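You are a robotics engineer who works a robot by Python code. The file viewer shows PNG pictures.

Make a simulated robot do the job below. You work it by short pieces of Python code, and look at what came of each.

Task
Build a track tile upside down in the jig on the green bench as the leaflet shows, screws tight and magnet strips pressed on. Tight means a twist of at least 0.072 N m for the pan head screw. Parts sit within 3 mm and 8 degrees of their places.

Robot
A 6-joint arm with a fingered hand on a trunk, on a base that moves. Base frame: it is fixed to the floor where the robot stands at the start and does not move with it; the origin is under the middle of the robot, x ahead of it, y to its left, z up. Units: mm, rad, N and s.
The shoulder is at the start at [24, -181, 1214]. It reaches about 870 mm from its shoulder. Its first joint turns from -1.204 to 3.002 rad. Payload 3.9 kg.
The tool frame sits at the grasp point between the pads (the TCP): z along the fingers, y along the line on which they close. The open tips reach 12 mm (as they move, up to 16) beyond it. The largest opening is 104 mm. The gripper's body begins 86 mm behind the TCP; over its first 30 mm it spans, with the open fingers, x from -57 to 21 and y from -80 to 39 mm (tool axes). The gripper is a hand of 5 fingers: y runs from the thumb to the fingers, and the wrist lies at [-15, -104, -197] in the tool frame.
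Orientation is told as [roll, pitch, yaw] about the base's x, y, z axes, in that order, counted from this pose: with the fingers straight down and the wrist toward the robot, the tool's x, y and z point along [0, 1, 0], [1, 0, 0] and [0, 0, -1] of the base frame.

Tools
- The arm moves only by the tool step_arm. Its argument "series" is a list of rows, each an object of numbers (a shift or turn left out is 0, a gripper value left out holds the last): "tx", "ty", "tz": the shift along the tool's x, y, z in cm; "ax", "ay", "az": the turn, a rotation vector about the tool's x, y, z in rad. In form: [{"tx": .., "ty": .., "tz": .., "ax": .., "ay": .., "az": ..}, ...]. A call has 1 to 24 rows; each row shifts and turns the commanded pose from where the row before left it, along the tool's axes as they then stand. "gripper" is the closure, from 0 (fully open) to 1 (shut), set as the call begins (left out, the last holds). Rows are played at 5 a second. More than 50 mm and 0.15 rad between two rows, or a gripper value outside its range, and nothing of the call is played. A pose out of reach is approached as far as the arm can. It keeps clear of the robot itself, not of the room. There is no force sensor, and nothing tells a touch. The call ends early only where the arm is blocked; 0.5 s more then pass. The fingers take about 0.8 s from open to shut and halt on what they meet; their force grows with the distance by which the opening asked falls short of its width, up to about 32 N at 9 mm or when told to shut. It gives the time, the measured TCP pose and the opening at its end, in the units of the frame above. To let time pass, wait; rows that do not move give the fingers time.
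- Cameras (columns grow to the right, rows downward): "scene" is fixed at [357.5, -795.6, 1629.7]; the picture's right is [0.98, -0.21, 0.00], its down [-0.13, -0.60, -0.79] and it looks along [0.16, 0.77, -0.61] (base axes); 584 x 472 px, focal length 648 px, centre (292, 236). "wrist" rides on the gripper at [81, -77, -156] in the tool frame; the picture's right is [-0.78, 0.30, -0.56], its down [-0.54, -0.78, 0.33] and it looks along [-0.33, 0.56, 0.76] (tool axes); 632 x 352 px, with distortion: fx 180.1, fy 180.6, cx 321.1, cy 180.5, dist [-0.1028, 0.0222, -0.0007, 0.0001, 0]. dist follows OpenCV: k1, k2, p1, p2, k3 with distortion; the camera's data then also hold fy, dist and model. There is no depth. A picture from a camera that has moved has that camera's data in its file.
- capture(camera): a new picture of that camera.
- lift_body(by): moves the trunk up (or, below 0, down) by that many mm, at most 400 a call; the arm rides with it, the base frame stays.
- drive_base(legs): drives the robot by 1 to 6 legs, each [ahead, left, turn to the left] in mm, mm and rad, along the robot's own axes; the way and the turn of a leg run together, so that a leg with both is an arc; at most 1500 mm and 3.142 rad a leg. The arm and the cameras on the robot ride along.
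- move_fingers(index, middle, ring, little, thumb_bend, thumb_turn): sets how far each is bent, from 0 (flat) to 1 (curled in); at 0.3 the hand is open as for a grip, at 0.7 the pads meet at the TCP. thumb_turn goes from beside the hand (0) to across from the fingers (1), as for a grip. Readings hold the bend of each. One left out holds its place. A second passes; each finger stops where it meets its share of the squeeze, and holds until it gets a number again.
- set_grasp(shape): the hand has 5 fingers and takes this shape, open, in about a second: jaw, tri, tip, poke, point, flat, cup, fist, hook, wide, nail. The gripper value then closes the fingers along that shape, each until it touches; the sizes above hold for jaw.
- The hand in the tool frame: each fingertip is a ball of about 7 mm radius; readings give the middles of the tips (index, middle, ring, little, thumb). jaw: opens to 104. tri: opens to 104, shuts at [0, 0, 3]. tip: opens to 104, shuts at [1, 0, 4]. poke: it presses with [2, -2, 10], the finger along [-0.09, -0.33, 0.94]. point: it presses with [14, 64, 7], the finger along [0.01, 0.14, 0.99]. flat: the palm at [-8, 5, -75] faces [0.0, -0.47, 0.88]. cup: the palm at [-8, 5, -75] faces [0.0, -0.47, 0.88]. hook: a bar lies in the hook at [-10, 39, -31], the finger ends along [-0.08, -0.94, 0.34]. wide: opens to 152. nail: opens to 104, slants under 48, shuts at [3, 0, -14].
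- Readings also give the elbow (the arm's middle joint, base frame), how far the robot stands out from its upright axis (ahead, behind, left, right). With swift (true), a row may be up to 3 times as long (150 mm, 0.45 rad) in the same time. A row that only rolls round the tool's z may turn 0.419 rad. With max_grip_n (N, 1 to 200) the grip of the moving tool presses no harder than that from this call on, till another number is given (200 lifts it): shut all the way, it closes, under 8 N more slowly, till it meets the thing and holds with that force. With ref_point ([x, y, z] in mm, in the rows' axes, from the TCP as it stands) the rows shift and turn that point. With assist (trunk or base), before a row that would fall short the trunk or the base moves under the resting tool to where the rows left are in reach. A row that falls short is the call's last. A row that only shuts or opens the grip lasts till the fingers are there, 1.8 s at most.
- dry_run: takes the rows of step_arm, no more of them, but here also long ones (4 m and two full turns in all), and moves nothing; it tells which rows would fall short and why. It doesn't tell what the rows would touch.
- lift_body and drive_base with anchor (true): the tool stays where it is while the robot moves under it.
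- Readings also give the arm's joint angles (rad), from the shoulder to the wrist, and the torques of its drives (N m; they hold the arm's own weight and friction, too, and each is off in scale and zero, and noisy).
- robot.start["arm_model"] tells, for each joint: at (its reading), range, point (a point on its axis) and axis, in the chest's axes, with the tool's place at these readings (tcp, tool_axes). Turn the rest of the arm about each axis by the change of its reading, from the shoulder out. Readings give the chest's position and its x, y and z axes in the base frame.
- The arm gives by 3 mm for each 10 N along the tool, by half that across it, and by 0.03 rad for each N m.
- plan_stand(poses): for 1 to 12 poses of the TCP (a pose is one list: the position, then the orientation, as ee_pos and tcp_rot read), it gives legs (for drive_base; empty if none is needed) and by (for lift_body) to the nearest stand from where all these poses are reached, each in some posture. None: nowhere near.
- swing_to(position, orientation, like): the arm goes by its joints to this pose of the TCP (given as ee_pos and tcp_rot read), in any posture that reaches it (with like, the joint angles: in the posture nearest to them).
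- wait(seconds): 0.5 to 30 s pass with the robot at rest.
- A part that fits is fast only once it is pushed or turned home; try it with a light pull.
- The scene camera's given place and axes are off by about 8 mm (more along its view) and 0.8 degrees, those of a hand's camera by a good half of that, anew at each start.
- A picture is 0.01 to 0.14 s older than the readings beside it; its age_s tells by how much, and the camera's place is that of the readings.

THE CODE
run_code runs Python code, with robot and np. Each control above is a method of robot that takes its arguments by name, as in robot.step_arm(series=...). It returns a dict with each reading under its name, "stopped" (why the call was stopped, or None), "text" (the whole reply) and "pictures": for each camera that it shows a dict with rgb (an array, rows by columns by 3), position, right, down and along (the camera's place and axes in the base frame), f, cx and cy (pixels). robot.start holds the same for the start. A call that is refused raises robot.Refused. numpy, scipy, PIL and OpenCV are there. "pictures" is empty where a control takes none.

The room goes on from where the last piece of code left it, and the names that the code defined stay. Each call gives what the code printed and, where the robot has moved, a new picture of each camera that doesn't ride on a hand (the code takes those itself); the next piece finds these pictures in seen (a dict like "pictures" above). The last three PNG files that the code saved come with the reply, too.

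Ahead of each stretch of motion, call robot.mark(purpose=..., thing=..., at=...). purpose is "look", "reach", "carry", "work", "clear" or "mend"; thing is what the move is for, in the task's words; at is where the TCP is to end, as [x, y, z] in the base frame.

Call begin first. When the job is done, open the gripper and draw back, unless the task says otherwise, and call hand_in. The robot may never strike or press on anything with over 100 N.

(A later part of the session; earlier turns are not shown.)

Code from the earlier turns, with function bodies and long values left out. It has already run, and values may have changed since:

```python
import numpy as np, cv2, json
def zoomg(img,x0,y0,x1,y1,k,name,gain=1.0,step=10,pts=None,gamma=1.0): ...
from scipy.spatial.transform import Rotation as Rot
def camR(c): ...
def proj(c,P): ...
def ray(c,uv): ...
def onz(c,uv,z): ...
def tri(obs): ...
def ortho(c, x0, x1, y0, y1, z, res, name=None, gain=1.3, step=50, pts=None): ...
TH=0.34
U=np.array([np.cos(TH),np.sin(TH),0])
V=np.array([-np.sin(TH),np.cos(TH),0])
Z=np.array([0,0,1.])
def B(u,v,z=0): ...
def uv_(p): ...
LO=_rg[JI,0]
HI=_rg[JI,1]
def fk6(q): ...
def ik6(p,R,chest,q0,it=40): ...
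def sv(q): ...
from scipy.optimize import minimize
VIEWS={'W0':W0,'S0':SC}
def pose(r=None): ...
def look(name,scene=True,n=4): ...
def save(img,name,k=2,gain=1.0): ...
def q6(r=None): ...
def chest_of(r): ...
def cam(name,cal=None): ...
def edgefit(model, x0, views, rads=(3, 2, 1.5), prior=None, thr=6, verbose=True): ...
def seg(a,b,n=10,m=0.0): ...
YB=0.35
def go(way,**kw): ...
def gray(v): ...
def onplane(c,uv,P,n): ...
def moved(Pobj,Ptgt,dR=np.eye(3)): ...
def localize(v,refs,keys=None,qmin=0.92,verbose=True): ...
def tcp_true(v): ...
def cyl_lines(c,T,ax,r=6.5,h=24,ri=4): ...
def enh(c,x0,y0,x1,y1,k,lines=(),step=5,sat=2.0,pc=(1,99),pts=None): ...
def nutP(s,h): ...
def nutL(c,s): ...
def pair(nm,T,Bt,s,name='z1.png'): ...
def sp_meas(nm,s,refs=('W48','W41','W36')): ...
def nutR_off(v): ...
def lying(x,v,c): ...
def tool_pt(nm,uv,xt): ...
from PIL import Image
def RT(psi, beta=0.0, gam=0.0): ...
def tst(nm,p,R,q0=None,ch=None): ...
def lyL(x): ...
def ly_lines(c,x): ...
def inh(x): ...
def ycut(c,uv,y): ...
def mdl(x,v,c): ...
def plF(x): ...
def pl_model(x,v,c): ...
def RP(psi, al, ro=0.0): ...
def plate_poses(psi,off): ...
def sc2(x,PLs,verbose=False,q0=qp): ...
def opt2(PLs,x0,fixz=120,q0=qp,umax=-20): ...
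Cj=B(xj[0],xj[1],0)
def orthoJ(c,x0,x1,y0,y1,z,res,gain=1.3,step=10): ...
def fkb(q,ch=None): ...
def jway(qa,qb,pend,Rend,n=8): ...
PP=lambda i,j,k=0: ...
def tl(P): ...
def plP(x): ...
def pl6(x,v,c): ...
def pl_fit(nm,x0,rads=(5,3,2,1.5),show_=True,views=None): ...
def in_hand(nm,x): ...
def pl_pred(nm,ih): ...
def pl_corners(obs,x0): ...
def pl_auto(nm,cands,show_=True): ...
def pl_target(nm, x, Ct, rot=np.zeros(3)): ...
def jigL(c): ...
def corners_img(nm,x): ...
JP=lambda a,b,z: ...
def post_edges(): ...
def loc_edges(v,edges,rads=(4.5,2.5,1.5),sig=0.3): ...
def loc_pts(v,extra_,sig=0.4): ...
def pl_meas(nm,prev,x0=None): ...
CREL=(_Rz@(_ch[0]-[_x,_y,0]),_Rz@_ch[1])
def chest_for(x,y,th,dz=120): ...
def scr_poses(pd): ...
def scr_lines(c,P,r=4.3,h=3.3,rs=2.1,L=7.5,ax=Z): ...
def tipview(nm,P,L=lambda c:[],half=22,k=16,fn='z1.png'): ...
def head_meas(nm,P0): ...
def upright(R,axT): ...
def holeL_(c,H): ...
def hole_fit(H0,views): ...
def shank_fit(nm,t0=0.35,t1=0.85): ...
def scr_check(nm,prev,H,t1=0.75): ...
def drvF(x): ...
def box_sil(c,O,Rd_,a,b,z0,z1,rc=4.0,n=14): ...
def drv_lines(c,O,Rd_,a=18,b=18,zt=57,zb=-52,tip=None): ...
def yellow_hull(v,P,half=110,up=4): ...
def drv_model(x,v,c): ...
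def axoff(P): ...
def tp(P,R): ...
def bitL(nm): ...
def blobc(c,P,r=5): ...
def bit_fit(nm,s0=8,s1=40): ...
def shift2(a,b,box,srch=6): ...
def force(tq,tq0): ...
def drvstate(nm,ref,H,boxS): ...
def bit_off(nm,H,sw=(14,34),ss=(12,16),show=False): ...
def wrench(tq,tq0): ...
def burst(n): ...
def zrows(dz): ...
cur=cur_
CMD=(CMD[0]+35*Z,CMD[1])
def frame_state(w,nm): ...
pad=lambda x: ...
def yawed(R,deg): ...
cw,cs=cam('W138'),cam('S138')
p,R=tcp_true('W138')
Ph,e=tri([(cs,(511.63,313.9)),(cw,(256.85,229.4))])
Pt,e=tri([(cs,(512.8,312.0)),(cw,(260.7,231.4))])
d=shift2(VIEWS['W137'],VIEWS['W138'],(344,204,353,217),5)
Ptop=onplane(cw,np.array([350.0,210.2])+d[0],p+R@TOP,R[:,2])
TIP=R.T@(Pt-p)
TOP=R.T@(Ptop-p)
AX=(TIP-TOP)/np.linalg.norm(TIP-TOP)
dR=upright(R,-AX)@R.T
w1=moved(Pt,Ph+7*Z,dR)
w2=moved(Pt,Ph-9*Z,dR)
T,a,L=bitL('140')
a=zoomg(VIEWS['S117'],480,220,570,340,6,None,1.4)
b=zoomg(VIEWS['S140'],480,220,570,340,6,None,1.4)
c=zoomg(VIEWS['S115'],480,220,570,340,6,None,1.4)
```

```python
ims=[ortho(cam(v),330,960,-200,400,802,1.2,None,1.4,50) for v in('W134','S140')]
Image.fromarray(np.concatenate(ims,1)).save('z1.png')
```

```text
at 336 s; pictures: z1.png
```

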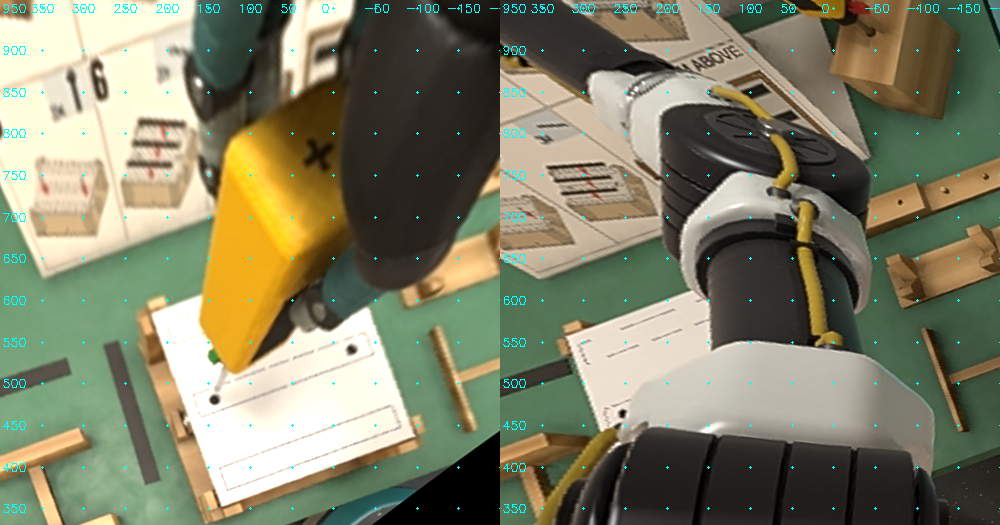

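```python
def orthoU(c,u0,u1,v0,v1,z,res,gain=1.3,step=50,lines=()):
    us=np.arange(u1,u0,-res);vs=np.arange(v1,v0,-res);X,Y=np.meshgrid(us,vs,indexing='ij')
    P=X.ravel()[:,None]*U+Y.ravel()[:,None]*V+z*Z
    uv=proj(c,P).astype(np.float32);q=(P-c['position'])@camR(c)
    uv[(q[:,2]<=0)|(np.hypot(q[:,0],q[:,1])/np.abs(q[:,2])>2.6)]=-10
    im=cv2.remap(np.asarray(c['rgb'],np.float32),uv[:,0].reshape(X.shape),uv[:,1].reshape(X.shape),cv2.INTER_CUBIC)
    im=np.clip(im*gain,0,255).astype(np.uint8).copy()
    if step:
      for x in np.arange(np.ceil(u0/step)*step,u1,step):
        r=int(round((u1-x)/res));cv2.putText(im,'%d'%x,(2,r+4),0,0.4,(0,255,255),1)
        for y in np.arange(np.ceil(v0/step)*step,v1,step): cv2.circle(im,(int(round((v1-y)/res)),r),1,(0,255,255),-1)
      for y in np.arange(np.ceil(v0/step)*step,v1,step): cv2.putText(im,'%d'%y,(int(round((v1-y)/res))-12,12),0,0.4,(0,255,255),1)
    for L in lines:
        q=np.array([uv_(k) for k in L]);Q=(np.c_[(v1-q[:,1])/res,(u1-q[:,0])/res]*16).round().astype(np.int32);cv2.polylines(im,[Q],False,(255,0,255),1,cv2.LINE_AA,4)
    return im
ims=[orthoU(cam(v),330,960,-20,420,802,0.8,1.4,50) for v in('W134','S137','W120')]
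Image.fromarray(np.concatenate(ims,1)).save('z1.png')
print([k for k in VIEWS if k[0]=='W' and k[1].isdigit() and k[-1].isdigit() and uv_(VIEWS[k]['position'])[1]>100])
```

```text
['W76', 'W77', 'W78', 'W79', 'W80', 'W81', 'W82']
at 336 s; pictures: z1.png
```

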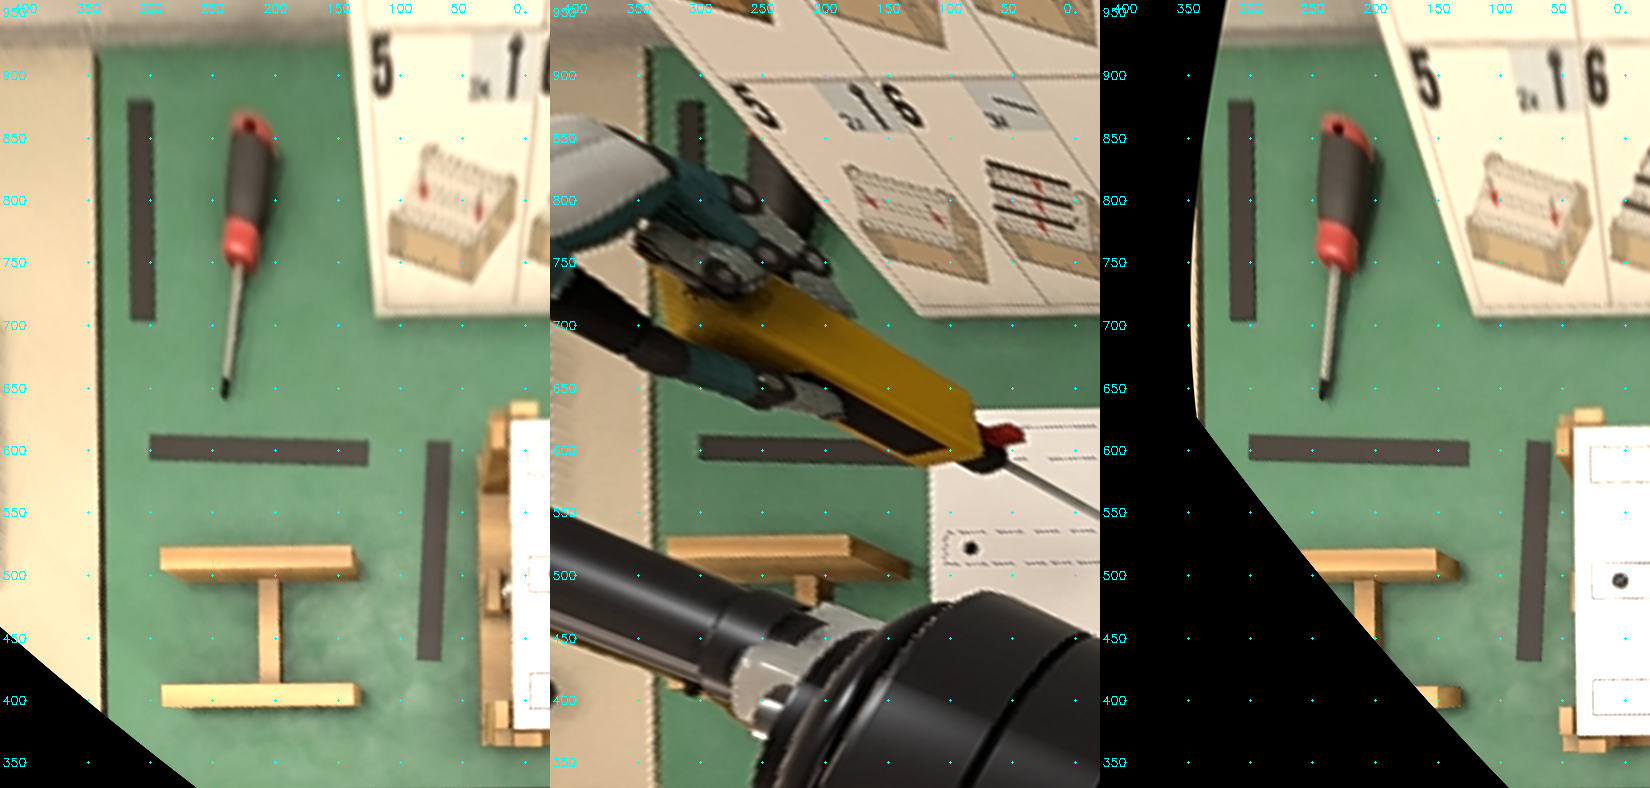

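```python
def rect(x,m=3):
    # x: u,v,z,yaw(deg of long axis from +u),halfL,halfW
    c=B(x[0],x[1],x[2]);t=np.radians(x[3]);a=U*np.cos(t)+V*np.sin(t);b=np.cross(Z,a)
    P=[c+i*x[4]*a+j*x[5]*b for i,j in((-1,-1),(1,-1),(1,1),(-1,1))]
    return [seg(P[k],P[(k+1)%4],24 if k%2==0 else 6,m) for k in range(4)]
def rect_outline(x):
    c=B(x[0],x[1],x[2]);t=np.radians(x[3]);a=U*np.cos(t)+V*np.sin(t);b=np.cross(Z,a)
    return np.array([c+i*x[4]*a+j*x[5]*b for i,j in((-1,-1),(1,-1),(1,1),(-1,1),(-1,-1))])
ST={}
for nm,x0,views in(('A',[519.5,73,802.5,-2.7,88,9.7],['W134','W129','W120','W137','W100']),('B',[600,213,802.5,89,88,9.7],['W134','W129','W120','W137','S140']),('C',[791.5,307.5,802.5,0.5,88,9.7],['W134','W129','W120','W137','S140'])):
    x=edgefit(lambda x,v,c:rect(x),x0,views,rads=(2,1.5,1.2),thr=3);ST[nm]=x;print(nm,x.round(2))
```

```text
W134 ['0.09(10)', '-0.05(2)', '0.01(7)', '0.00(3)']
W129 ['-0.16(11)', '0.16(3)', '-0.05(7)', '0.09(3)']
W120 ['0.01(10)', '-0.04(3)', '0.18(5)', '-0.30(2)']
W137 ['-0.12(8)', '-0.13(3)', '-0.03(6)', '0.10(3)']
W100 ['0.01(7)', '-0.16(3)', '-0.05(8)', '-0.09(3)']
A [519.38  72.96 801.8   -2.53  88.07  10.16]
W134 ['-0.09(8)', '-0.22(2)', '-0.20(10)', '-0.15(2)']
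W129 ['-0.09(11)', '-0.21(2)', '-0.02(8)', '-0.15(2)']
W120 ['0.11(12)', '0.20(1)', '0.28(7)', '0.12(2)']
W137 ['-0.06(10)', '0.10(1)', '-0.14(5)', '0.02(2)']
S140 ['-0.00(10)', '0.16(2)', '-0.04(10)', '0.43(2)']
B [600.34 213.66 801.    89.13  88.35  10.32]
W134 ['-0.06(7)', '0.28(3)', '-0.07(5)', '0.12(3)']
W129 ['-0.12(7)', '0.38(3)', '0.03(5)', '-0.37(3)']
W120 ['0.14(5)', '0.15(2)', '-0.06(4)', '0.22(3)']
W137 ['0.22(5)', '0.35(2)', '-0.03(4)', '-0.07(3)']
S140 ['-0.00(9)', '-0.48(3)', '0.15(11)', '-0.57(3)']
C [792.37 307.67 800.94   0.81  87.61  10.76]
at 336 s; pictures: none, as the robot has not moved
```

```python
def rect(x):
    c=B(x[0],x[1],x[2]);t=np.radians(x[3]);a=U*np.cos(t)+V*np.sin(t);b=np.cross(Z,a)
    P=[c+i*x[4]*a+j*x[5]*b for i,j in((-1,-1),(1,-1),(1,1),(-1,1))]
    return [seg(P[k],P[(k+1)%4],24 if k%2==0 else 6,0.04 if k%2==0 else 0.25) for k in range(4)]
for nm,x0,views in(('A',[519.5,73,802.5,-2.7,88,9.7],['W134','W129','W120','W137','W100']),('B',[600,213,802.5,89,88,9.7],['W134','W129','W120','W137','S140']),('C',[791.5,307.5,802.5,0.5,88,9.7],['W134','W129','W120','W137','S140'])):
    x=edgefit(lambda x,v,c:rect(x),x0,views,rads=(2,1.5,1.2),thr=3);ST[nm]=x;print(nm,x.round(2))
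for k in ['W76', 'W77', 'W78', 'W79', 'W80', 'W81', 'W82']:
    print(k,uv_(cam(k)['position']),proj(cam(k),B(*ST['B'][:3])),proj(cam(k),B(*ST['A'][:3])))
save(VIEWS['W77']['rgb'],'z1.png',2,1.3)
```

```text
W134 ['0.10(24)', '0.10(6)', '0.01(24)', '0.10(6)']
W129 ['0.15(24)', '-0.05(6)', '0.01(24)', '-0.00(6)']
W120 ['-0.00(23)', '0.05(6)', '-0.20(24)', '-0.10(6)']
W137 ['-0.20(23)', '0.00(6)', '-0.04(24)', '0.15(6)']
W100 ['0.00(24)', '-0.10(6)', '0.21(24)', '-0.10(6)']
A [519.66  73.03 801.47  -2.72  88.27  10.09]
W134 ['-0.00(24)', '0.20(6)', '0.09(24)', '0.20(6)']
W129 ['0.00(24)', '0.05(6)', '-0.00(24)', '0.20(6)']
W120 ['0.00(24)', '-0.30(6)', '-0.10(24)', '0.00(6)']
W137 ['0.00(24)', '0.10(6)', '-0.01(24)', '-0.20(6)']
S140 ['0.00(24)', '-0.10(6)', '0.09(24)', '-0.10(5)']
B [600.11 213.34 801.48  88.39  88.33  10.43]
W134 ['0.10(24)', '-0.11(6)', '0.10(24)', '0.10(6)']
W129 ['0.20(24)', '-0.06(6)', '0.00(24)', '0.00(6)']
W120 ['-0.10(24)', '0.09(6)', '0.10(24)', '-0.00(6)']
W137 ['-0.10(24)', '-0.11(6)', '-0.00(24)', '-0.10(6)']
S140 ['-0.05(24)', '0.09(6)', '-0.20(24)', '0.00(6)']
C [792.52 307.53 801.06   0.65  88.8   10.71]
W76 [ 147.26  271.54 1092.48] [[371.91 148.65]] [[388.14 203.74]]
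W77 [186.26 128.64 978.96] [[301.86 283.89]] [[240.99 250.7 ]]
W78 [224.29 118.45 945.66] [[323.5  255.38]] [[262.31 217.28]]
W79 [222.16 118.76 945.56] [[323.5 256.2]] [[262.88 217.75]]
W80 [210.69 119.97 947.53] [[329.38 238.38]] [[273.07 200.02]]
W81 [197.56 128.01 917.35] [[336.89 222.04]] [[282.32 183.2 ]]
W82 [200.23 106.37 934.28] [[341.21 197.99]] [[288.05 162.32]]
at 336 s; pictures: z1.png
```

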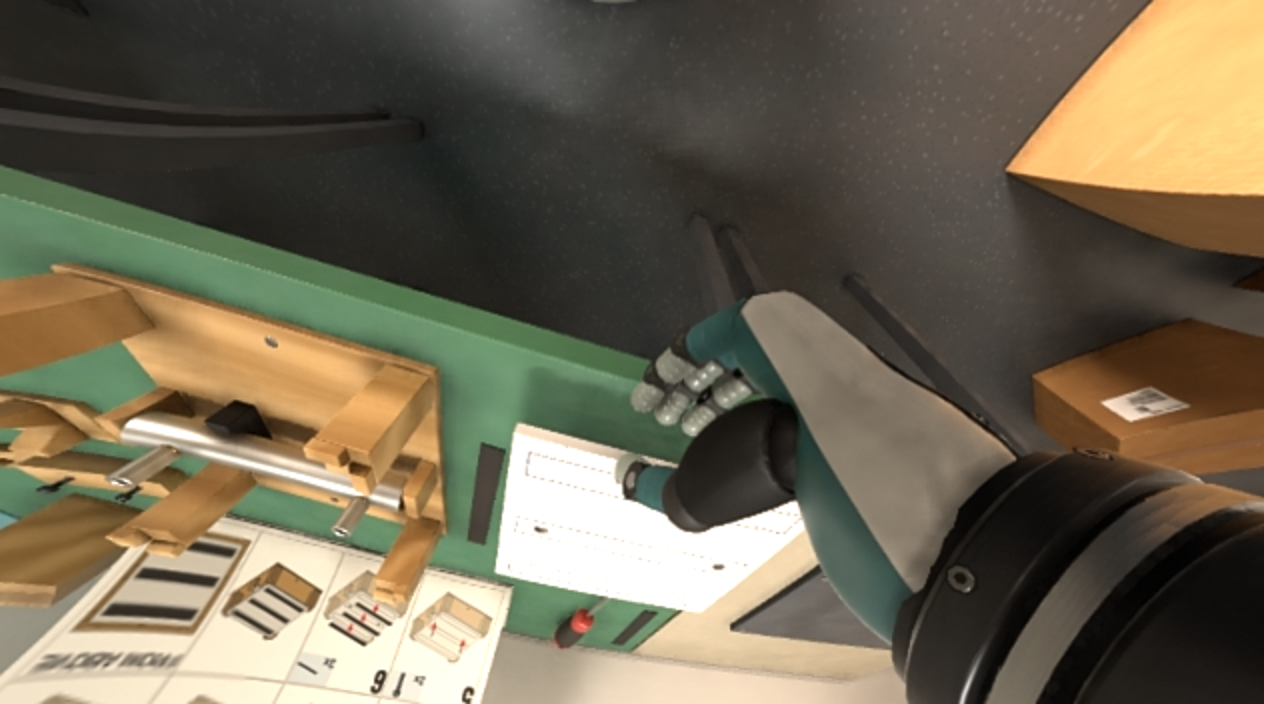

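```python
print(LO,HI)
def rpy_of(R):
    R0=np.array([[0,1,0],[1,0,0],[0,0,-1.]]).T
    return Rot.from_matrix(R@R0.T).as_euler('xyz')
print(rpy_of(pose()[1]),cur['tcp_rot'])
def ps(nm,PLs):
    try: r=robot.plan_stand(poses=[[*map(float,p),*map(float,rpy_of(R))] for p,R in PLs])
    except Exception as e: print(nm,e);return
    x,y,t=cur['robot x, y, heading']
    for l in (r.get('legs') or []):
        a=l[2];Vm=np.eye(2) if abs(a)<1e-4 else np.array([[np.sin(a),-(1-np.cos(a))],[1-np.cos(a),np.sin(a)]])/a
        d=Rot.from_euler('z',t).as_matrix()[:2,:2]@Vm@np.array(l[:2]);x+=d[0];y+=d[1];t+=a
    print(nm,r.get('legs'),r.get('by'),'-> uv',uv_(np.array([x,y,0]))[:2].round(),'head-TH %.2f'%(t-TH))
    return r
zz=800.
PA=B(519.7,73,zz);PB=B(600.1,213.3,zz);PC=B(792.5,307.5,zz)
r=ps('A+',[(PA,RT(87.3))]);print(r['text'])
ps('A-',[(PA,RT(-92.7))]);ps('B',[(PB,RT(-1.6))]);ps('C+',[(PC,RT(90.6))]);ps('C-',[(PC,RT(-89.4))])
ps('C+t',[(PC,RT(90.6,15))]);ps('C-t',[(PC,RT(-89.4,-15))])
```

```text
[-1.15 -0.4   0.03 -2.86 -2.01 -3.  ] [2.97 2.57 2.51 2.86 2.01 3.  ]
[-0.05  0.01 -0.29] [-0.048, 0.009, -0.29]
A+ [[75.0, 0.0, 0.0]] -300.0 -> uv [  16. -433.] head-TH 1.12
legs: [[75.0, 0.0, 0.0]]
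by: -300.0
A- [[225.0, 75.0, 0.0], [0.0, 0.0, 0.262]] -300.0 -> uv [  14. -265.] head-TH 1.39
B [[375.0, 75.0, 0.0]] -100.0 -> uv [  78. -130.] head-TH 1.12
C+ [[525.0, 75.0, 0.0]] -300.0 -> uv [143.   6.] head-TH 1.12
C- [[675.0, 225.0, 0.0]] -400.0 -> uv [ 73. 206.] head-TH 1.12
C+t [[450.0, 0.0, 0.0]] -300.0 -> uv [178. -94.] head-TH 1.12
C-t [[600.0, 150.0, 0.0]] -300.0 -> uv [108. 106.] head-TH 1.12
at 336 s; pictures: scene
```

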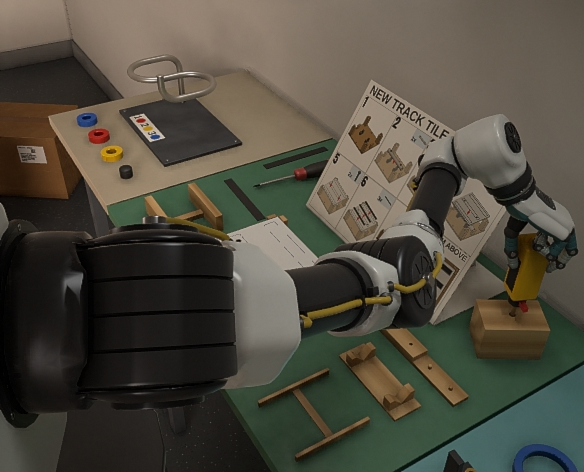

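```python
print(CREL, cur['stands out'], robot.start.get('stands out'), robot.start.get('chest position'), robot.start.get('chest axes'),robot.start.get('trunk travel left (down, up)'))
seen_={}
for k,v in VIEWS.items():
    if 'read' in v and k[0]=='W':
        r=v['read'];key=(tuple(np.round(np.array(r['robot x, y, heading'])/[20,20,0.1]).astype(int)),round(r['trunk travel left (down, up)'][0]/20))
        if key not in seen_:
            seen_[key]=k;x,y,t=r['robot x, y, heading'];print(k,uv_(np.array([x,y,0]))[:2].round(),'%.2f'%(t-TH),r['trunk travel left (down, up)'],(Rot.from_euler('z',-t).as_matrix()@(np.array(r['chest position'])-[x,y,0])).round(),np.round(r['chest axes'][2],2),r['stands out'])
ims=[np.clip(np.asarray(VIEWS[k]['rgb'],float)*1.6,0,255).astype(np.uint8) for k in('S0','S76','S77','S82')]
Image.fromarray(np.concatenate([np.concatenate(ims[:2],1),np.concatenate(ims[2:],1)],0)).save('z1.png')
ims=[(255*(np.clip(np.asarray(VIEWS[k]['rgb'],float),0,255)/255)**0.6).astype(np.uint8) for k in('W76','W77','W82','W120')]
Image.fromarray(np.concatenate([np.concatenate(ims[:2],1),np.concatenate(ims[2:],1)],0)).save('z2.png')
```

```text
(array([ -34.44,   -3.39, 1337.3 ]), array([[ 1.,  0.,  0.],
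       [-0.,  1., -0.],
       [-0.,  0.,  1.]])) [525.0, 325.0, 284.0, 745.0] [470.0, 284.0, 284.0, 579.0] [-15.0, -5.0, 1215.0] [[0.9987, 0.0002, -0.0519], [0.0, 1.0, 0.0042], [0.0519, -0.0042, 0.9986]] [-319.0, 138.0]
W1 [ -86. -283.] 0.86 [-319.0, 138.0] [ -14.   -4. 1214.] [0.02 0.05 1.  ] [469.0, 321.0, 284.0, 578.0]
W2 [ -87. -283.] 0.86 [-439.0, 18.0] [ -27.   -7. 1338.] [ 0. -0.  1.] [470.0, 321.0, 284.0, 575.0]
W76 [-223. -118.] 1.27 [-440.0, 17.0] [ -31.   -2. 1336.] [0. 0. 1.] [527.0, 326.0, 284.0, 422.0]
W89 [ -16. -500.] 1.12 [-440.0, 17.0] [ -27.   -5. 1337.] [0. 0. 1.] [504.0, 325.0, 284.0, 564.0]
at 336 s; pictures: z1.png, z2.png
```

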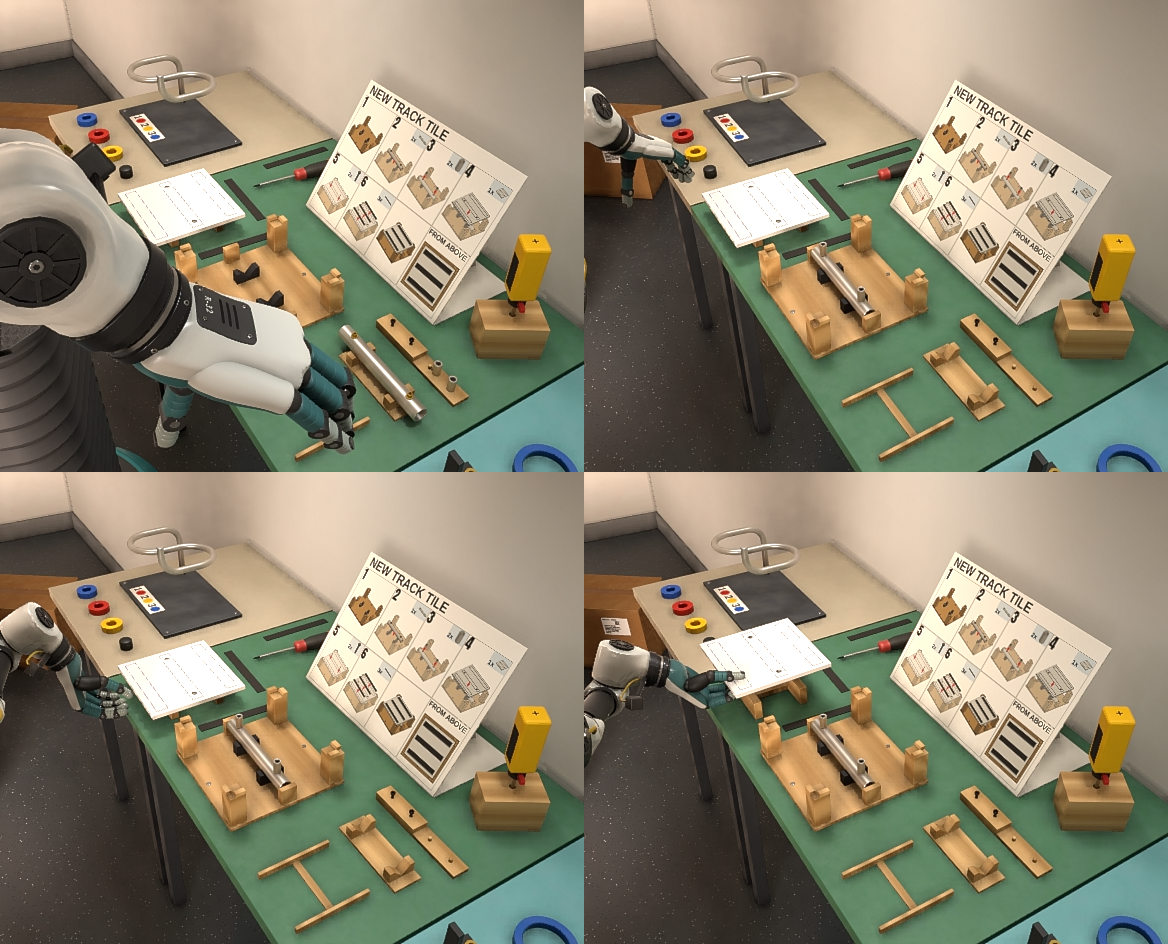

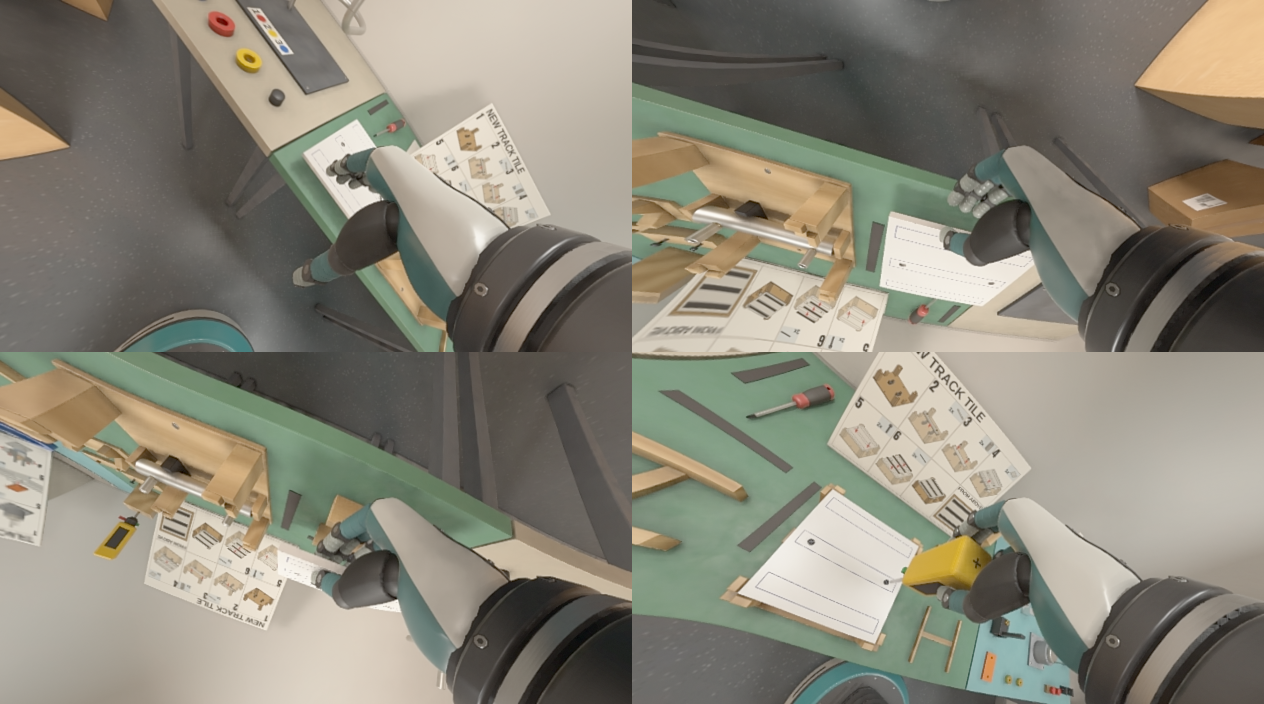

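```python
c76,c77,s76=cam('W76'),cam('W77'),cam('S76')
P,e=tri([(c76,(68.5,147)),(c77,(505,87))]);print('wood corner',uv_(P),e)
for px in[(0,160),(0,88)]: print(' edge',uv_(onz(c76,px,P[2])))
for px in[(552,0),(631,125)]: print(' edge77',uv_(onz(c77,px,P[2])))
for nm,c,px in[('leg',c76,(189,148)),('leg',c76,(231,207)),('leg',c76,(240,216)),('leg',c76,(318,306)),('leg',c77,(208,63)),('leg',c77,(190,58)),('leg',c77,(348,108)),('leg',c77,(365,113)),('leg',c77,(427,139)),('legS',s76,(179,432)),('legS',s76,(166,398)),('legS',s76,(123,325))]:
    print(nm,px,uv_(onz(c,px,0)).round())
zoomg(c76,0,0,400,352,3,'z1.png',1.5,20,gamma=0.6)
zoomg(cam('S0'),0,200,240,472,4,'z2.png',1.5,20,gamma=0.6)
zoomg(cam('S120'),0,150,300,472,3,'z3.png',1.5,20,gamma=0.6)
```

```text
wood corner [  8.2  910.63  87.  ] [array([ 1.98, -0.68]), array([ 0.8 , -1.26])]
 edge [-118.33  904.73   87.  ]
 edge [  -2.22 1159.     87.  ]
 edge77 [-233.    809.16   87.  ]
 edge77 [ -41.12 1600.65   87.  ]
leg (189, 148) [387. 765.   0.]
leg (231, 207) [381. 358.   0.]
leg (240, 216) [390. 288.   0.]
leg (318, 306) [ 408. -451.    0.]
leg (208, 63) [ 400. -450.    0.]
leg (190, 58) [ 403. -543.    0.]
leg (348, 108) [384. 289.   0.]
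leg (365, 113) [377. 384.   0.]
leg (427, 139) [380. 785.   0.]
legS (179, 432) [393. 279.   0.]
legS (166, 398) [406. 413.   0.]
legS (123, 325) [394. 776.   0.]
at 336 s; pictures: z1.png, z2.png, z3.png
```

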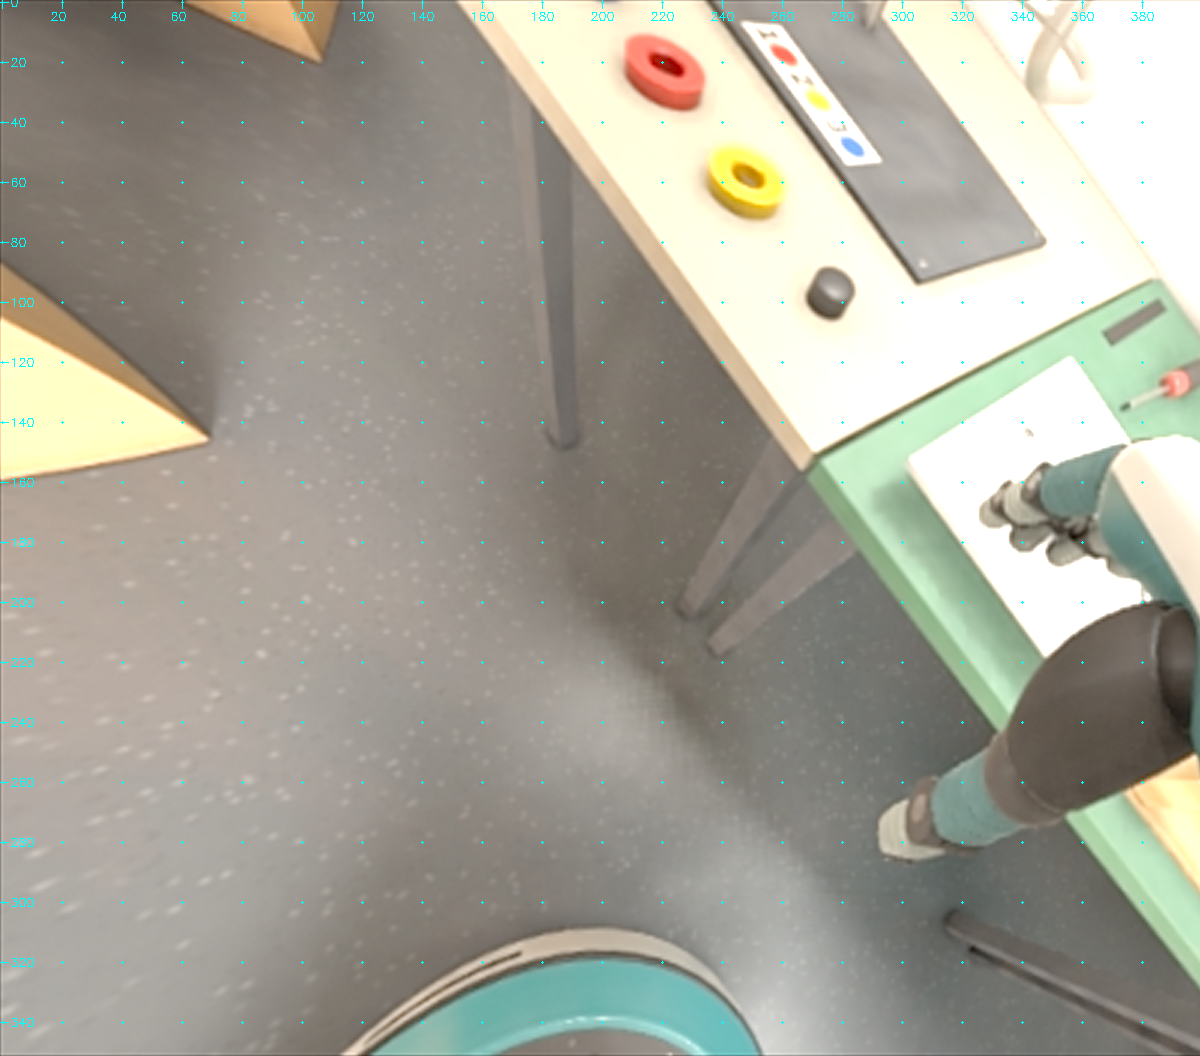

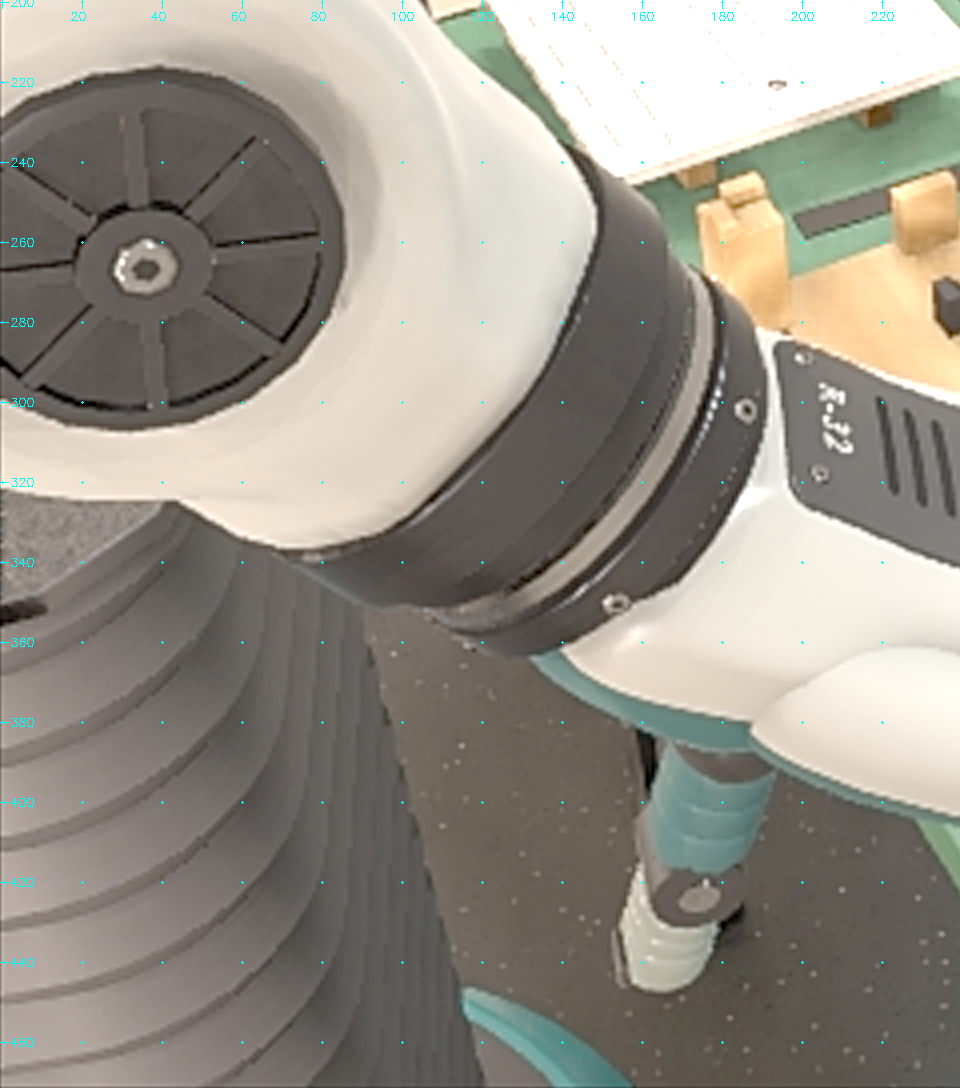

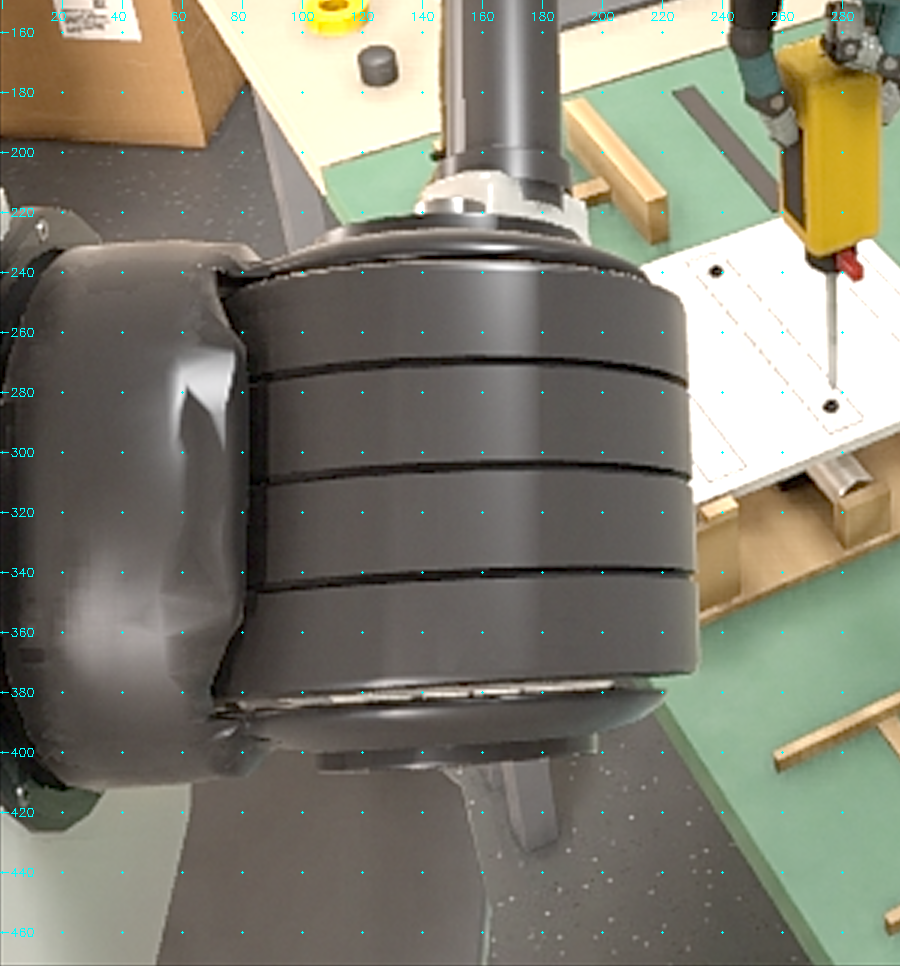

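```python
c=cam('S0')
for px in[(45,326),(60,340),(90,352),(97,390),(105,430),(118,468)]:
    d=ray(c,px);o=c['position'];t=-(o[:2]@d[:2])/(d[:2]@d[:2]);P=o+t*d;print(px,P.round(),np.hypot(*P[:2]).round())
c=cam('S120');b=np.array(cur['robot x, y, heading'][:2])
for px in[(152,410),(160,440),(162,468),(62,420),(52,470)]:
    d=ray(c,px);o=c['position'];t=-((o[:2]-b)@d[:2])/(d[:2]@d[:2]);P=o+t*d;print(px,P.round(),np.hypot(*(P[:2]-b)).round())
ch=chest_of(cur);pts=fk6(q6())[2];print([uv_(ch[0]+ch[1]@k).round() for k in pts])
```

```text
(45, 326) [115.  35. 840.] 120.0
(60, 340) [131.  37. 800.] 136.0
(90, 352) [173.  40. 758.] 178.0
(97, 390) [168.  40. 655.] 172.0
(105, 430) [163.  40. 533.] 167.0
(118, 468) [168.  40. 399.] 172.0
(152, 410) [ 322. -455. 1208.] 171.0
(160, 440) [ 324. -456. 1169.] 173.0
(162, 468) [ 321. -455. 1128.] 170.0
(62, 420) [ 251. -444. 1198.] 105.0
(52, 470) [ 231. -446. 1137.] 85.0
[array([  91., -536., 1337.]), array([ 154., -566., 1337.]), array([ 423., -470., 1168.]), array([ 509., -421., 1145.]), array([ 701., -335., 1189.]), array([ 727., -356., 1145.])]
at 336 s; pictures: none, as the robot has not moved
```

```python
import time
print(uv_(Cj),np.degrees(YB-TH))
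OUTL={'f':JP(-0.4-75.5,0,881.2),'m':JP(-0.4,0,881.2),'b':JP(-0.4+75.5,0,881.2)}
def chest2(x):
    b=B(x[0],x[1]);dz=x[3];t=(120-dz)/120
    Rz=Rot.from_euler('z',TH+x[2]).as_matrix()
    return (np.array([b[0],b[1],0])+Rz@np.array([-31+16*t,-4,1337.3+dz-120]),Rz@Rot.from_euler('y',0.052*t).as_matrix())
qn=np.array([0.6,0.1,1.2,-0.5,-1.4,0.9])
def sc3(x,PLs,verbose=False,q0=qn):
    ch=chest2(x);sc=9;q=q0
    for nm,p,R in PLs:
        q,e=ik6(p,R,ch,q,25)
        if e>0.5: q,e=ik6(p,R,ch,q0,25)
        el=uv_(ch[0]+ch[1]@fk6(q)[2][2]);rad=np.hypot(el[0]-x[0],el[1]-x[1])
        s=min(np.minimum(q-LO,HI-q).min(),sv(q)/200,(rad-210)/200,(el[2]-930)/200) if e<0.5 else -e/100
        if verbose: print('  ',nm,q.round(2),'e%.1f sv%d'%(e,sv(q)),'elbow',el.round(),'rad',round(rad))
        sc=min(sc,s)
    return sc
def opt3(PLs,x0,umax=45,zr=(-20,120),fixz=None,n=140,q0=qn):
    S=np.array([100,100,0.25,60.])
    def cl(y):
        x=y*S;x[0]=min(x[0],umax);x[3]=np.clip(x[3],*zr) if fixz is None else fixz;return x
    f=lambda y:-sc3(cl(y.copy()),PLs,q0=q0)+np.abs(y*S-cl(y.copy()))[[0,3]].sum()/3000
    y=np.array(x0,float)/S;s=minimize(f,y,method='Nelder-Mead',options={'maxfev':n,'initial_simplex':np.r_[[y],y-np.eye(4)*0.6]})
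    x=cl(s.x.copy());return round(sc3(x,PLs,q0=q0),3),x
def pk(nm,P,R,h=90): return [(nm,P,R),(nm+'^',P+h*Z,R)]
pl=lambda k:pk(k,OUTL[k],RT(0.6),50)
t0=time.time()
for nm,PLs,x0 in [('A+B+plate',pk('A',PA,RT(87.3))+pk('B',PB,RT(-1.6))+pl('b')+pl('m')+pl('f'),[30,-300,0.9,100]),
                  ('B+plate',pk('B',PB,RT(-1.6))+pl('b')+pl('m')+pl('f'),[30,-200,0.9,100]),
                  ('A-',pk('A',PA,RT(-92.7))+pl('b'),[30,100,0.3,100]),
                  ('C+',pk('C',PC,RT(90.6)),[40,100,1.2,0]),
                  ('C-',pk('C',PC,RT(-89.4)),[40,300,1.0,0])]:
    s,x=opt3(PLs,x0);print(nm,s,x.round(2),round(time.time()-t0));sc3(x,PLs,True)
```

```text
[480.71 -77.49   0.  ] 0.5729577951308206
A+B+plate -0.198 [-24.62 -71.8    0.75 -20.  ] 13
   A [ 0.32  0.39  1.79  0.81 -1.51 -0.6 ] e0.0 sv88 elbow [ 282. -205.  908.] rad 334
   A^ [ 0.42  0.47  1.94  0.91 -1.68 -0.43] e0.0 sv73 elbow [ 317. -205.  932.] rad 367
   B [ 0.77 -0.16  0.96 -0.62 -1.26  0.92] e0.0 sv83 elbow [256.  11. 967.] rad 292
   B^ [ 0.84 -0.17  1.13 -0.6  -1.47  0.79] e0.0 sv96 elbow [264.  26. 986.] rad 305
   b [ 0.09  0.58  2.15  0.11 -1.72  0.9 ] e0.0 sv47 elbow [ 271. -293.  922.] rad 369
   b^ [ 0.18  0.66  2.22  0.21 -1.86  0.93] e0.0 sv35 elbow [ 302. -293.  942.] rad 394
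   m [-0.02  0.39  2.36 -0.08 -1.83  0.82] e0.0 sv39 elbow [ 210. -276.  890.] rad 310
   m^ [ 0.1   0.46  2.44  0.   -2.01  0.83] e2.7 sv28 elbow [ 249. -265.  902.] rad 335
   f [-0.09  0.01  2.51 -0.42 -1.83  0.52] e0.5 sv44 elbow [ 106. -202.  865.] rad 184
   f^ [ 0.09  0.02  2.51 -0.45 -2.01  0.42] e19.8 sv41 elbow [ 152. -165.  867.] rad 200
B+plate 0.131 [-39.51 -67.96   0.78  79.79] 18
   B [ 0.87 -0.07  0.33 -0.71 -0.85  1.24] e0.0 sv26 elbow [ 273.   19. 1104.] rad 324
   B^ [ 0.78 -0.09  0.83 -0.58 -1.19  0.97] e0.0 sv72 elbow [ 255.   10. 1080.] rad 304
   b [-0.03  0.5   1.88  0.01 -1.39  0.91] e0.0 sv77 elbow [ 221. -290. 1008.] rad 342
   b^ [-0.01  0.59  2.    0.09 -1.53  0.94] e0.0 sv61 elbow [ 245. -300. 1023.] rad 367
   m [-0.19  0.38  2.1  -0.13 -1.46  0.92] e0.0 sv67 elbow [ 160. -299.  992.] rad 305
   m^ [-0.15  0.46  2.22 -0.05 -1.63  0.94] e0.0 sv50 elbow [ 188. -305. 1002.] rad 329
   f [-0.33  0.14  2.26 -0.34 -1.47  0.81] e0.0 sv65 elbow [  72. -276.  980.] rad 236
   f^ [-0.26  0.17  2.38 -0.31 -1.65  0.76] e0.0 sv51 elbow [  95. -267.  976.] rad 240
A- 0.339 [ -1.73 416.57  -0.07  81.71] 20
   A [ 0.62 -0.05  0.78 -0.69 -1.43  1.69] e0.0 sv68 elbow [ 212.  236. 1045.] rad 280
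   A^ [ 0.62 -0.06  1.08 -0.69 -1.67  1.5 ] e0.0 sv91 elbow [ 212.  239. 1045.] rad 278
   b [ 0.63  0.48  1.04  0.61 -1.09 -0.36] e0.0 sv67 elbow [ 182.   69. 1079.] rad 394
   b^ [ 0.64  0.52  1.17  0.61 -1.22 -0.29] e0.0 sv75 elbow [ 180.   58. 1085.] rad 402
C+ 0.167 [ 45.   176.25   1.12 -20.  ] 22
   C [ 0.5   0.98  0.9   1.41 -1.26 -1.09] e0.0 sv33 elbow [ 513.  100. 1043.] rad 474
   C^ [ 0.44  1.14  1.12  1.53 -1.32 -0.89] e0.0 sv35 elbow [ 525.   63. 1081.] rad 493
C- 0.093 [ 23.26 396.94   0.92 -20.  ] 24
   C [ 0.92  0.63  0.4  -0.2  -1.61  1.95] e0.0 sv18 elbow [ 474.  371. 1046.] rad 451
   C^ [ 0.87  0.7   0.75 -0.16 -1.91  1.85] e0.0 sv41 elbow [ 477.  344. 1045.] rad 457
at 336 s; pictures: none, as the robot has not moved
```

```python
t0=time.time()
AB=pk('A',PA,RT(-92.7))+pk('B',PB,RT(-1.6))
for nm,PLs,x0 in [('AB+plate',AB+pl('b')+pl('m')+pl('f'),[0,380,0.1,90]),
                  ('C-20+b',pk('C',PC,RT(-89.4,-20))+pl('b'),[45,380,0.5,30]),
                  ('C-20 all',pk('C',PC,RT(-89.4,-20))+AB+pl('b')+pl('m')+pl('f'),[45,380,0.4,30]),
                  ('C-10',pk('C',PC,RT(-89.4,-10)),[45,420,0.8,0]),
                  ('C+10',pk('C',PC,RT(90.6,10)),[45,300,1.1,0]),
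                  ]:
    s,x=opt3(PLs,x0,zr=(-60,120),umax=55);print(nm,s,x.round(2),round(time.time()-t0));sc3(x,PLs,True)
```

```text
AB+plate 0.274 [-17.53 424.1   -0.06  85.71] 5
   A [ 0.69 -0.02  0.64 -0.68 -1.38  1.73] e0.0 sv54 elbow [ 216.  237. 1065.] rad 299
   A^ [ 0.67 -0.03  0.99 -0.66 -1.63  1.53] e0.0 sv84 elbow [ 210.  239. 1059.] rad 293
   B [ 0.6  -0.09  0.91 -0.09 -0.85  0.04] e0.0 sv79 elbow [ 195.  261. 1047.] rad 268
   B^ [ 0.6  -0.11  1.21 -0.09 -1.15  0.01] e0.0 sv101 elbow [ 195.  265. 1047.] rad 265
   b [ 0.72  0.48  0.88  0.61 -1.04 -0.42] e0.0 sv54 elbow [ 189.   79. 1100.] rad 403
   b^ [ 0.71  0.51  1.04  0.61 -1.18 -0.34] e0.0 sv66 elbow [ 184.   69. 1102.] rad 408
   m [ 0.36  0.63  1.35  0.74 -1.1  -0.22] e0.0 sv79 elbow [  92.   41. 1064.] rad 399
   m^ [ 0.36  0.7   1.46  0.77 -1.2  -0.14] e0.0 sv79 elbow [  89.   24. 1077.] rad 414
   f [-0.01  0.86  1.65  0.87 -0.95 -0.01] e0.0 sv71 elbow [  -3.  -10. 1090.] rad 434
   f^ [-0.04  1.01  1.75  0.95 -0.97  0.11] e0.0 sv54 elbow [ -10.  -38. 1127.] rad 462
C-20+b -0.25 [ 17.99 484.01   0.11 -60.  ] 15
   C [ 1.5  -0.1   0.03 -0.86 -0.95  2.37] e25.0 sv0 elbow [ 395.  378. 1138.] rad 392
   C^ [ 1.49 -0.11  0.03 -0.75 -1.25  2.12] e18.9 sv1 elbow [ 394.  383. 1133.] rad 389
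   b [ 0.21  1.26  1.44  1.26 -1.02 -0.03] e0.0 sv30 elbow [ 150.    1. 1060.] rad 501
   b^ [ 0.25  1.35  1.47  1.33 -1.08  0.01] e0.0 sv20 elbow [ 149.   -7. 1090.] rad 509
C-20 all -0.428 [ 54.04 621.94  -0.16 -60.  ] 35
   C [ 1.42 -0.17  0.03 -0.88 -0.89  2.17] e32.7 sv0 elbow [ 386.  440. 1111.] rad 379
   C^ [ 1.43 -0.18  0.03 -0.74 -1.17  1.92] e38.2 sv1 elbow [ 387.  446. 1116.] rad 376
   A [ 0.69  0.29  1.21 -0.38 -1.65  1.24] e0.0 sv92 elbow [244. 311. 913.] rad 365
   A^ [ 0.8   0.32  1.32 -0.39 -1.83  1.12] e0.0 sv94 elbow [267. 299. 940.] rad 387
   B [ 0.6   0.27  1.5   0.36 -1.39 -0.14] e0.0 sv104 elbow [225. 321. 895.] rad 346
   B^ [ 0.72  0.29  1.61  0.38 -1.61 -0.09] e0.0 sv95 elbow [252. 308. 921.] rad 371
   b [ 1.52  0.65  0.06  0.6  -1.17 -1.02] e42.1 sv19 elbow [ 285.  197. 1152.] rad 483
   b^ [ 1.56  0.66  0.15  0.55 -1.26 -0.95] e42.8 sv12 elbow [ 283.  195. 1163.] rad 484
   m [ 0.92  0.87  0.87  0.98 -1.37 -0.7 ] e0.0 sv34 elbow [ 192.  159. 1037.] rad 483
   m^ [ 1.    0.89  0.91  0.95 -1.47 -0.65] e0.0 sv35 elbow [ 196.  155. 1054.] rad 488
   f [ 0.4   1.2   1.23  1.44 -1.19 -0.53] e0.0 sv33 elbow [  72.  123. 1053.] rad 499
   f^ [ 0.47  1.25  1.26  1.45 -1.27 -0.48] e0.0 sv28 elbow [  72.  117. 1073.] rad 505
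C-10 0.256 [ 46.69 553.13   0.59 -18.81] 37
   C [ 0.77  0.5   0.74 -0.29 -1.52  1.88] e0.0 sv51 elbow [434. 402. 997.] rad 415
   C^ [ 0.8   0.56  0.96 -0.27 -1.75  1.76] e0.0 sv63 elbow [ 442.  389. 1011.] rad 428
C+10 0.295 [ 55.   193.2    0.9  -30.18] 37
   C [ 0.6   0.72  1.13  1.07 -1.27 -1.06] e0.0 sv58 elbow [480.  87. 989.] rad 439
   C^ [ 0.65  0.81  1.3   1.11 -1.42 -0.9 ] e0.0 sv60 elbow [ 496.   72. 1014.] rad 457
at 336 s; pictures: none, as the robot has not moved
```

```python
for nm,PLs,x0 in [('C-0',pk('C',PC,RT(-89.4,0),60),[55,480,0.8,-40]),('C-0',pk('C',PC,RT(-89.4,0),60),[55,380,1.0,-60]),('C-5',pk('C',PC,RT(-89.4,-5),60),[55,480,0.8,-40])]:
    s,x=opt3(PLs,x0,zr=(-100,120),umax=55);print(nm,s,x.round(2));sc3(x,PLs,True)
ims=[orthoU(cam(v),300,1000,250,900,802,1.0,1.3,50) for v in('S140','W76')]
Image.fromarray(np.concatenate(ims,1)).save('z1.png')
zoomg(cam('S140'),40,40,340,220,4,'z2.png',1.4,20)
zoomg(cam('W76'),150,0,420,130,4,'z3.png',1.2,20)
```

```text
C-0 0.211 [ 55.   601.04   0.52 -89.15]
   C [ 1.    0.52  0.65 -0.33 -1.67  1.62] e0.0 sv42 elbow [470. 438. 974.] rad 445
   C^ [ 1.04  0.55  0.75 -0.35 -1.79  1.54] e0.0 sv49 elbow [476. 434. 988.] rad 453
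C-0 0.203 [ 55.   553.25   0.56 -58.31]
   C [ 0.95  0.49  0.62 -0.33 -1.66  1.71] e0.0 sv40 elbow [468. 417. 994.] rad 434
   C^ [ 0.98  0.51  0.76 -0.33 -1.8   1.63] e0.0 sv51 elbow [ 472.  411. 1003.] rad 441
C-5 0.248 [ 54.9  582.4    0.59 -40.74]
   C [ 0.79  0.57  0.76 -0.23 -1.61  1.77] e0.0 sv49 elbow [450. 415. 986.] rad 429
   C^ [ 0.81  0.6   0.91 -0.22 -1.76  1.7 ] e0.0 sv57 elbow [456. 405. 996.] rad 438
at 336 s; pictures: z1.png, z2.png, z3.png
```

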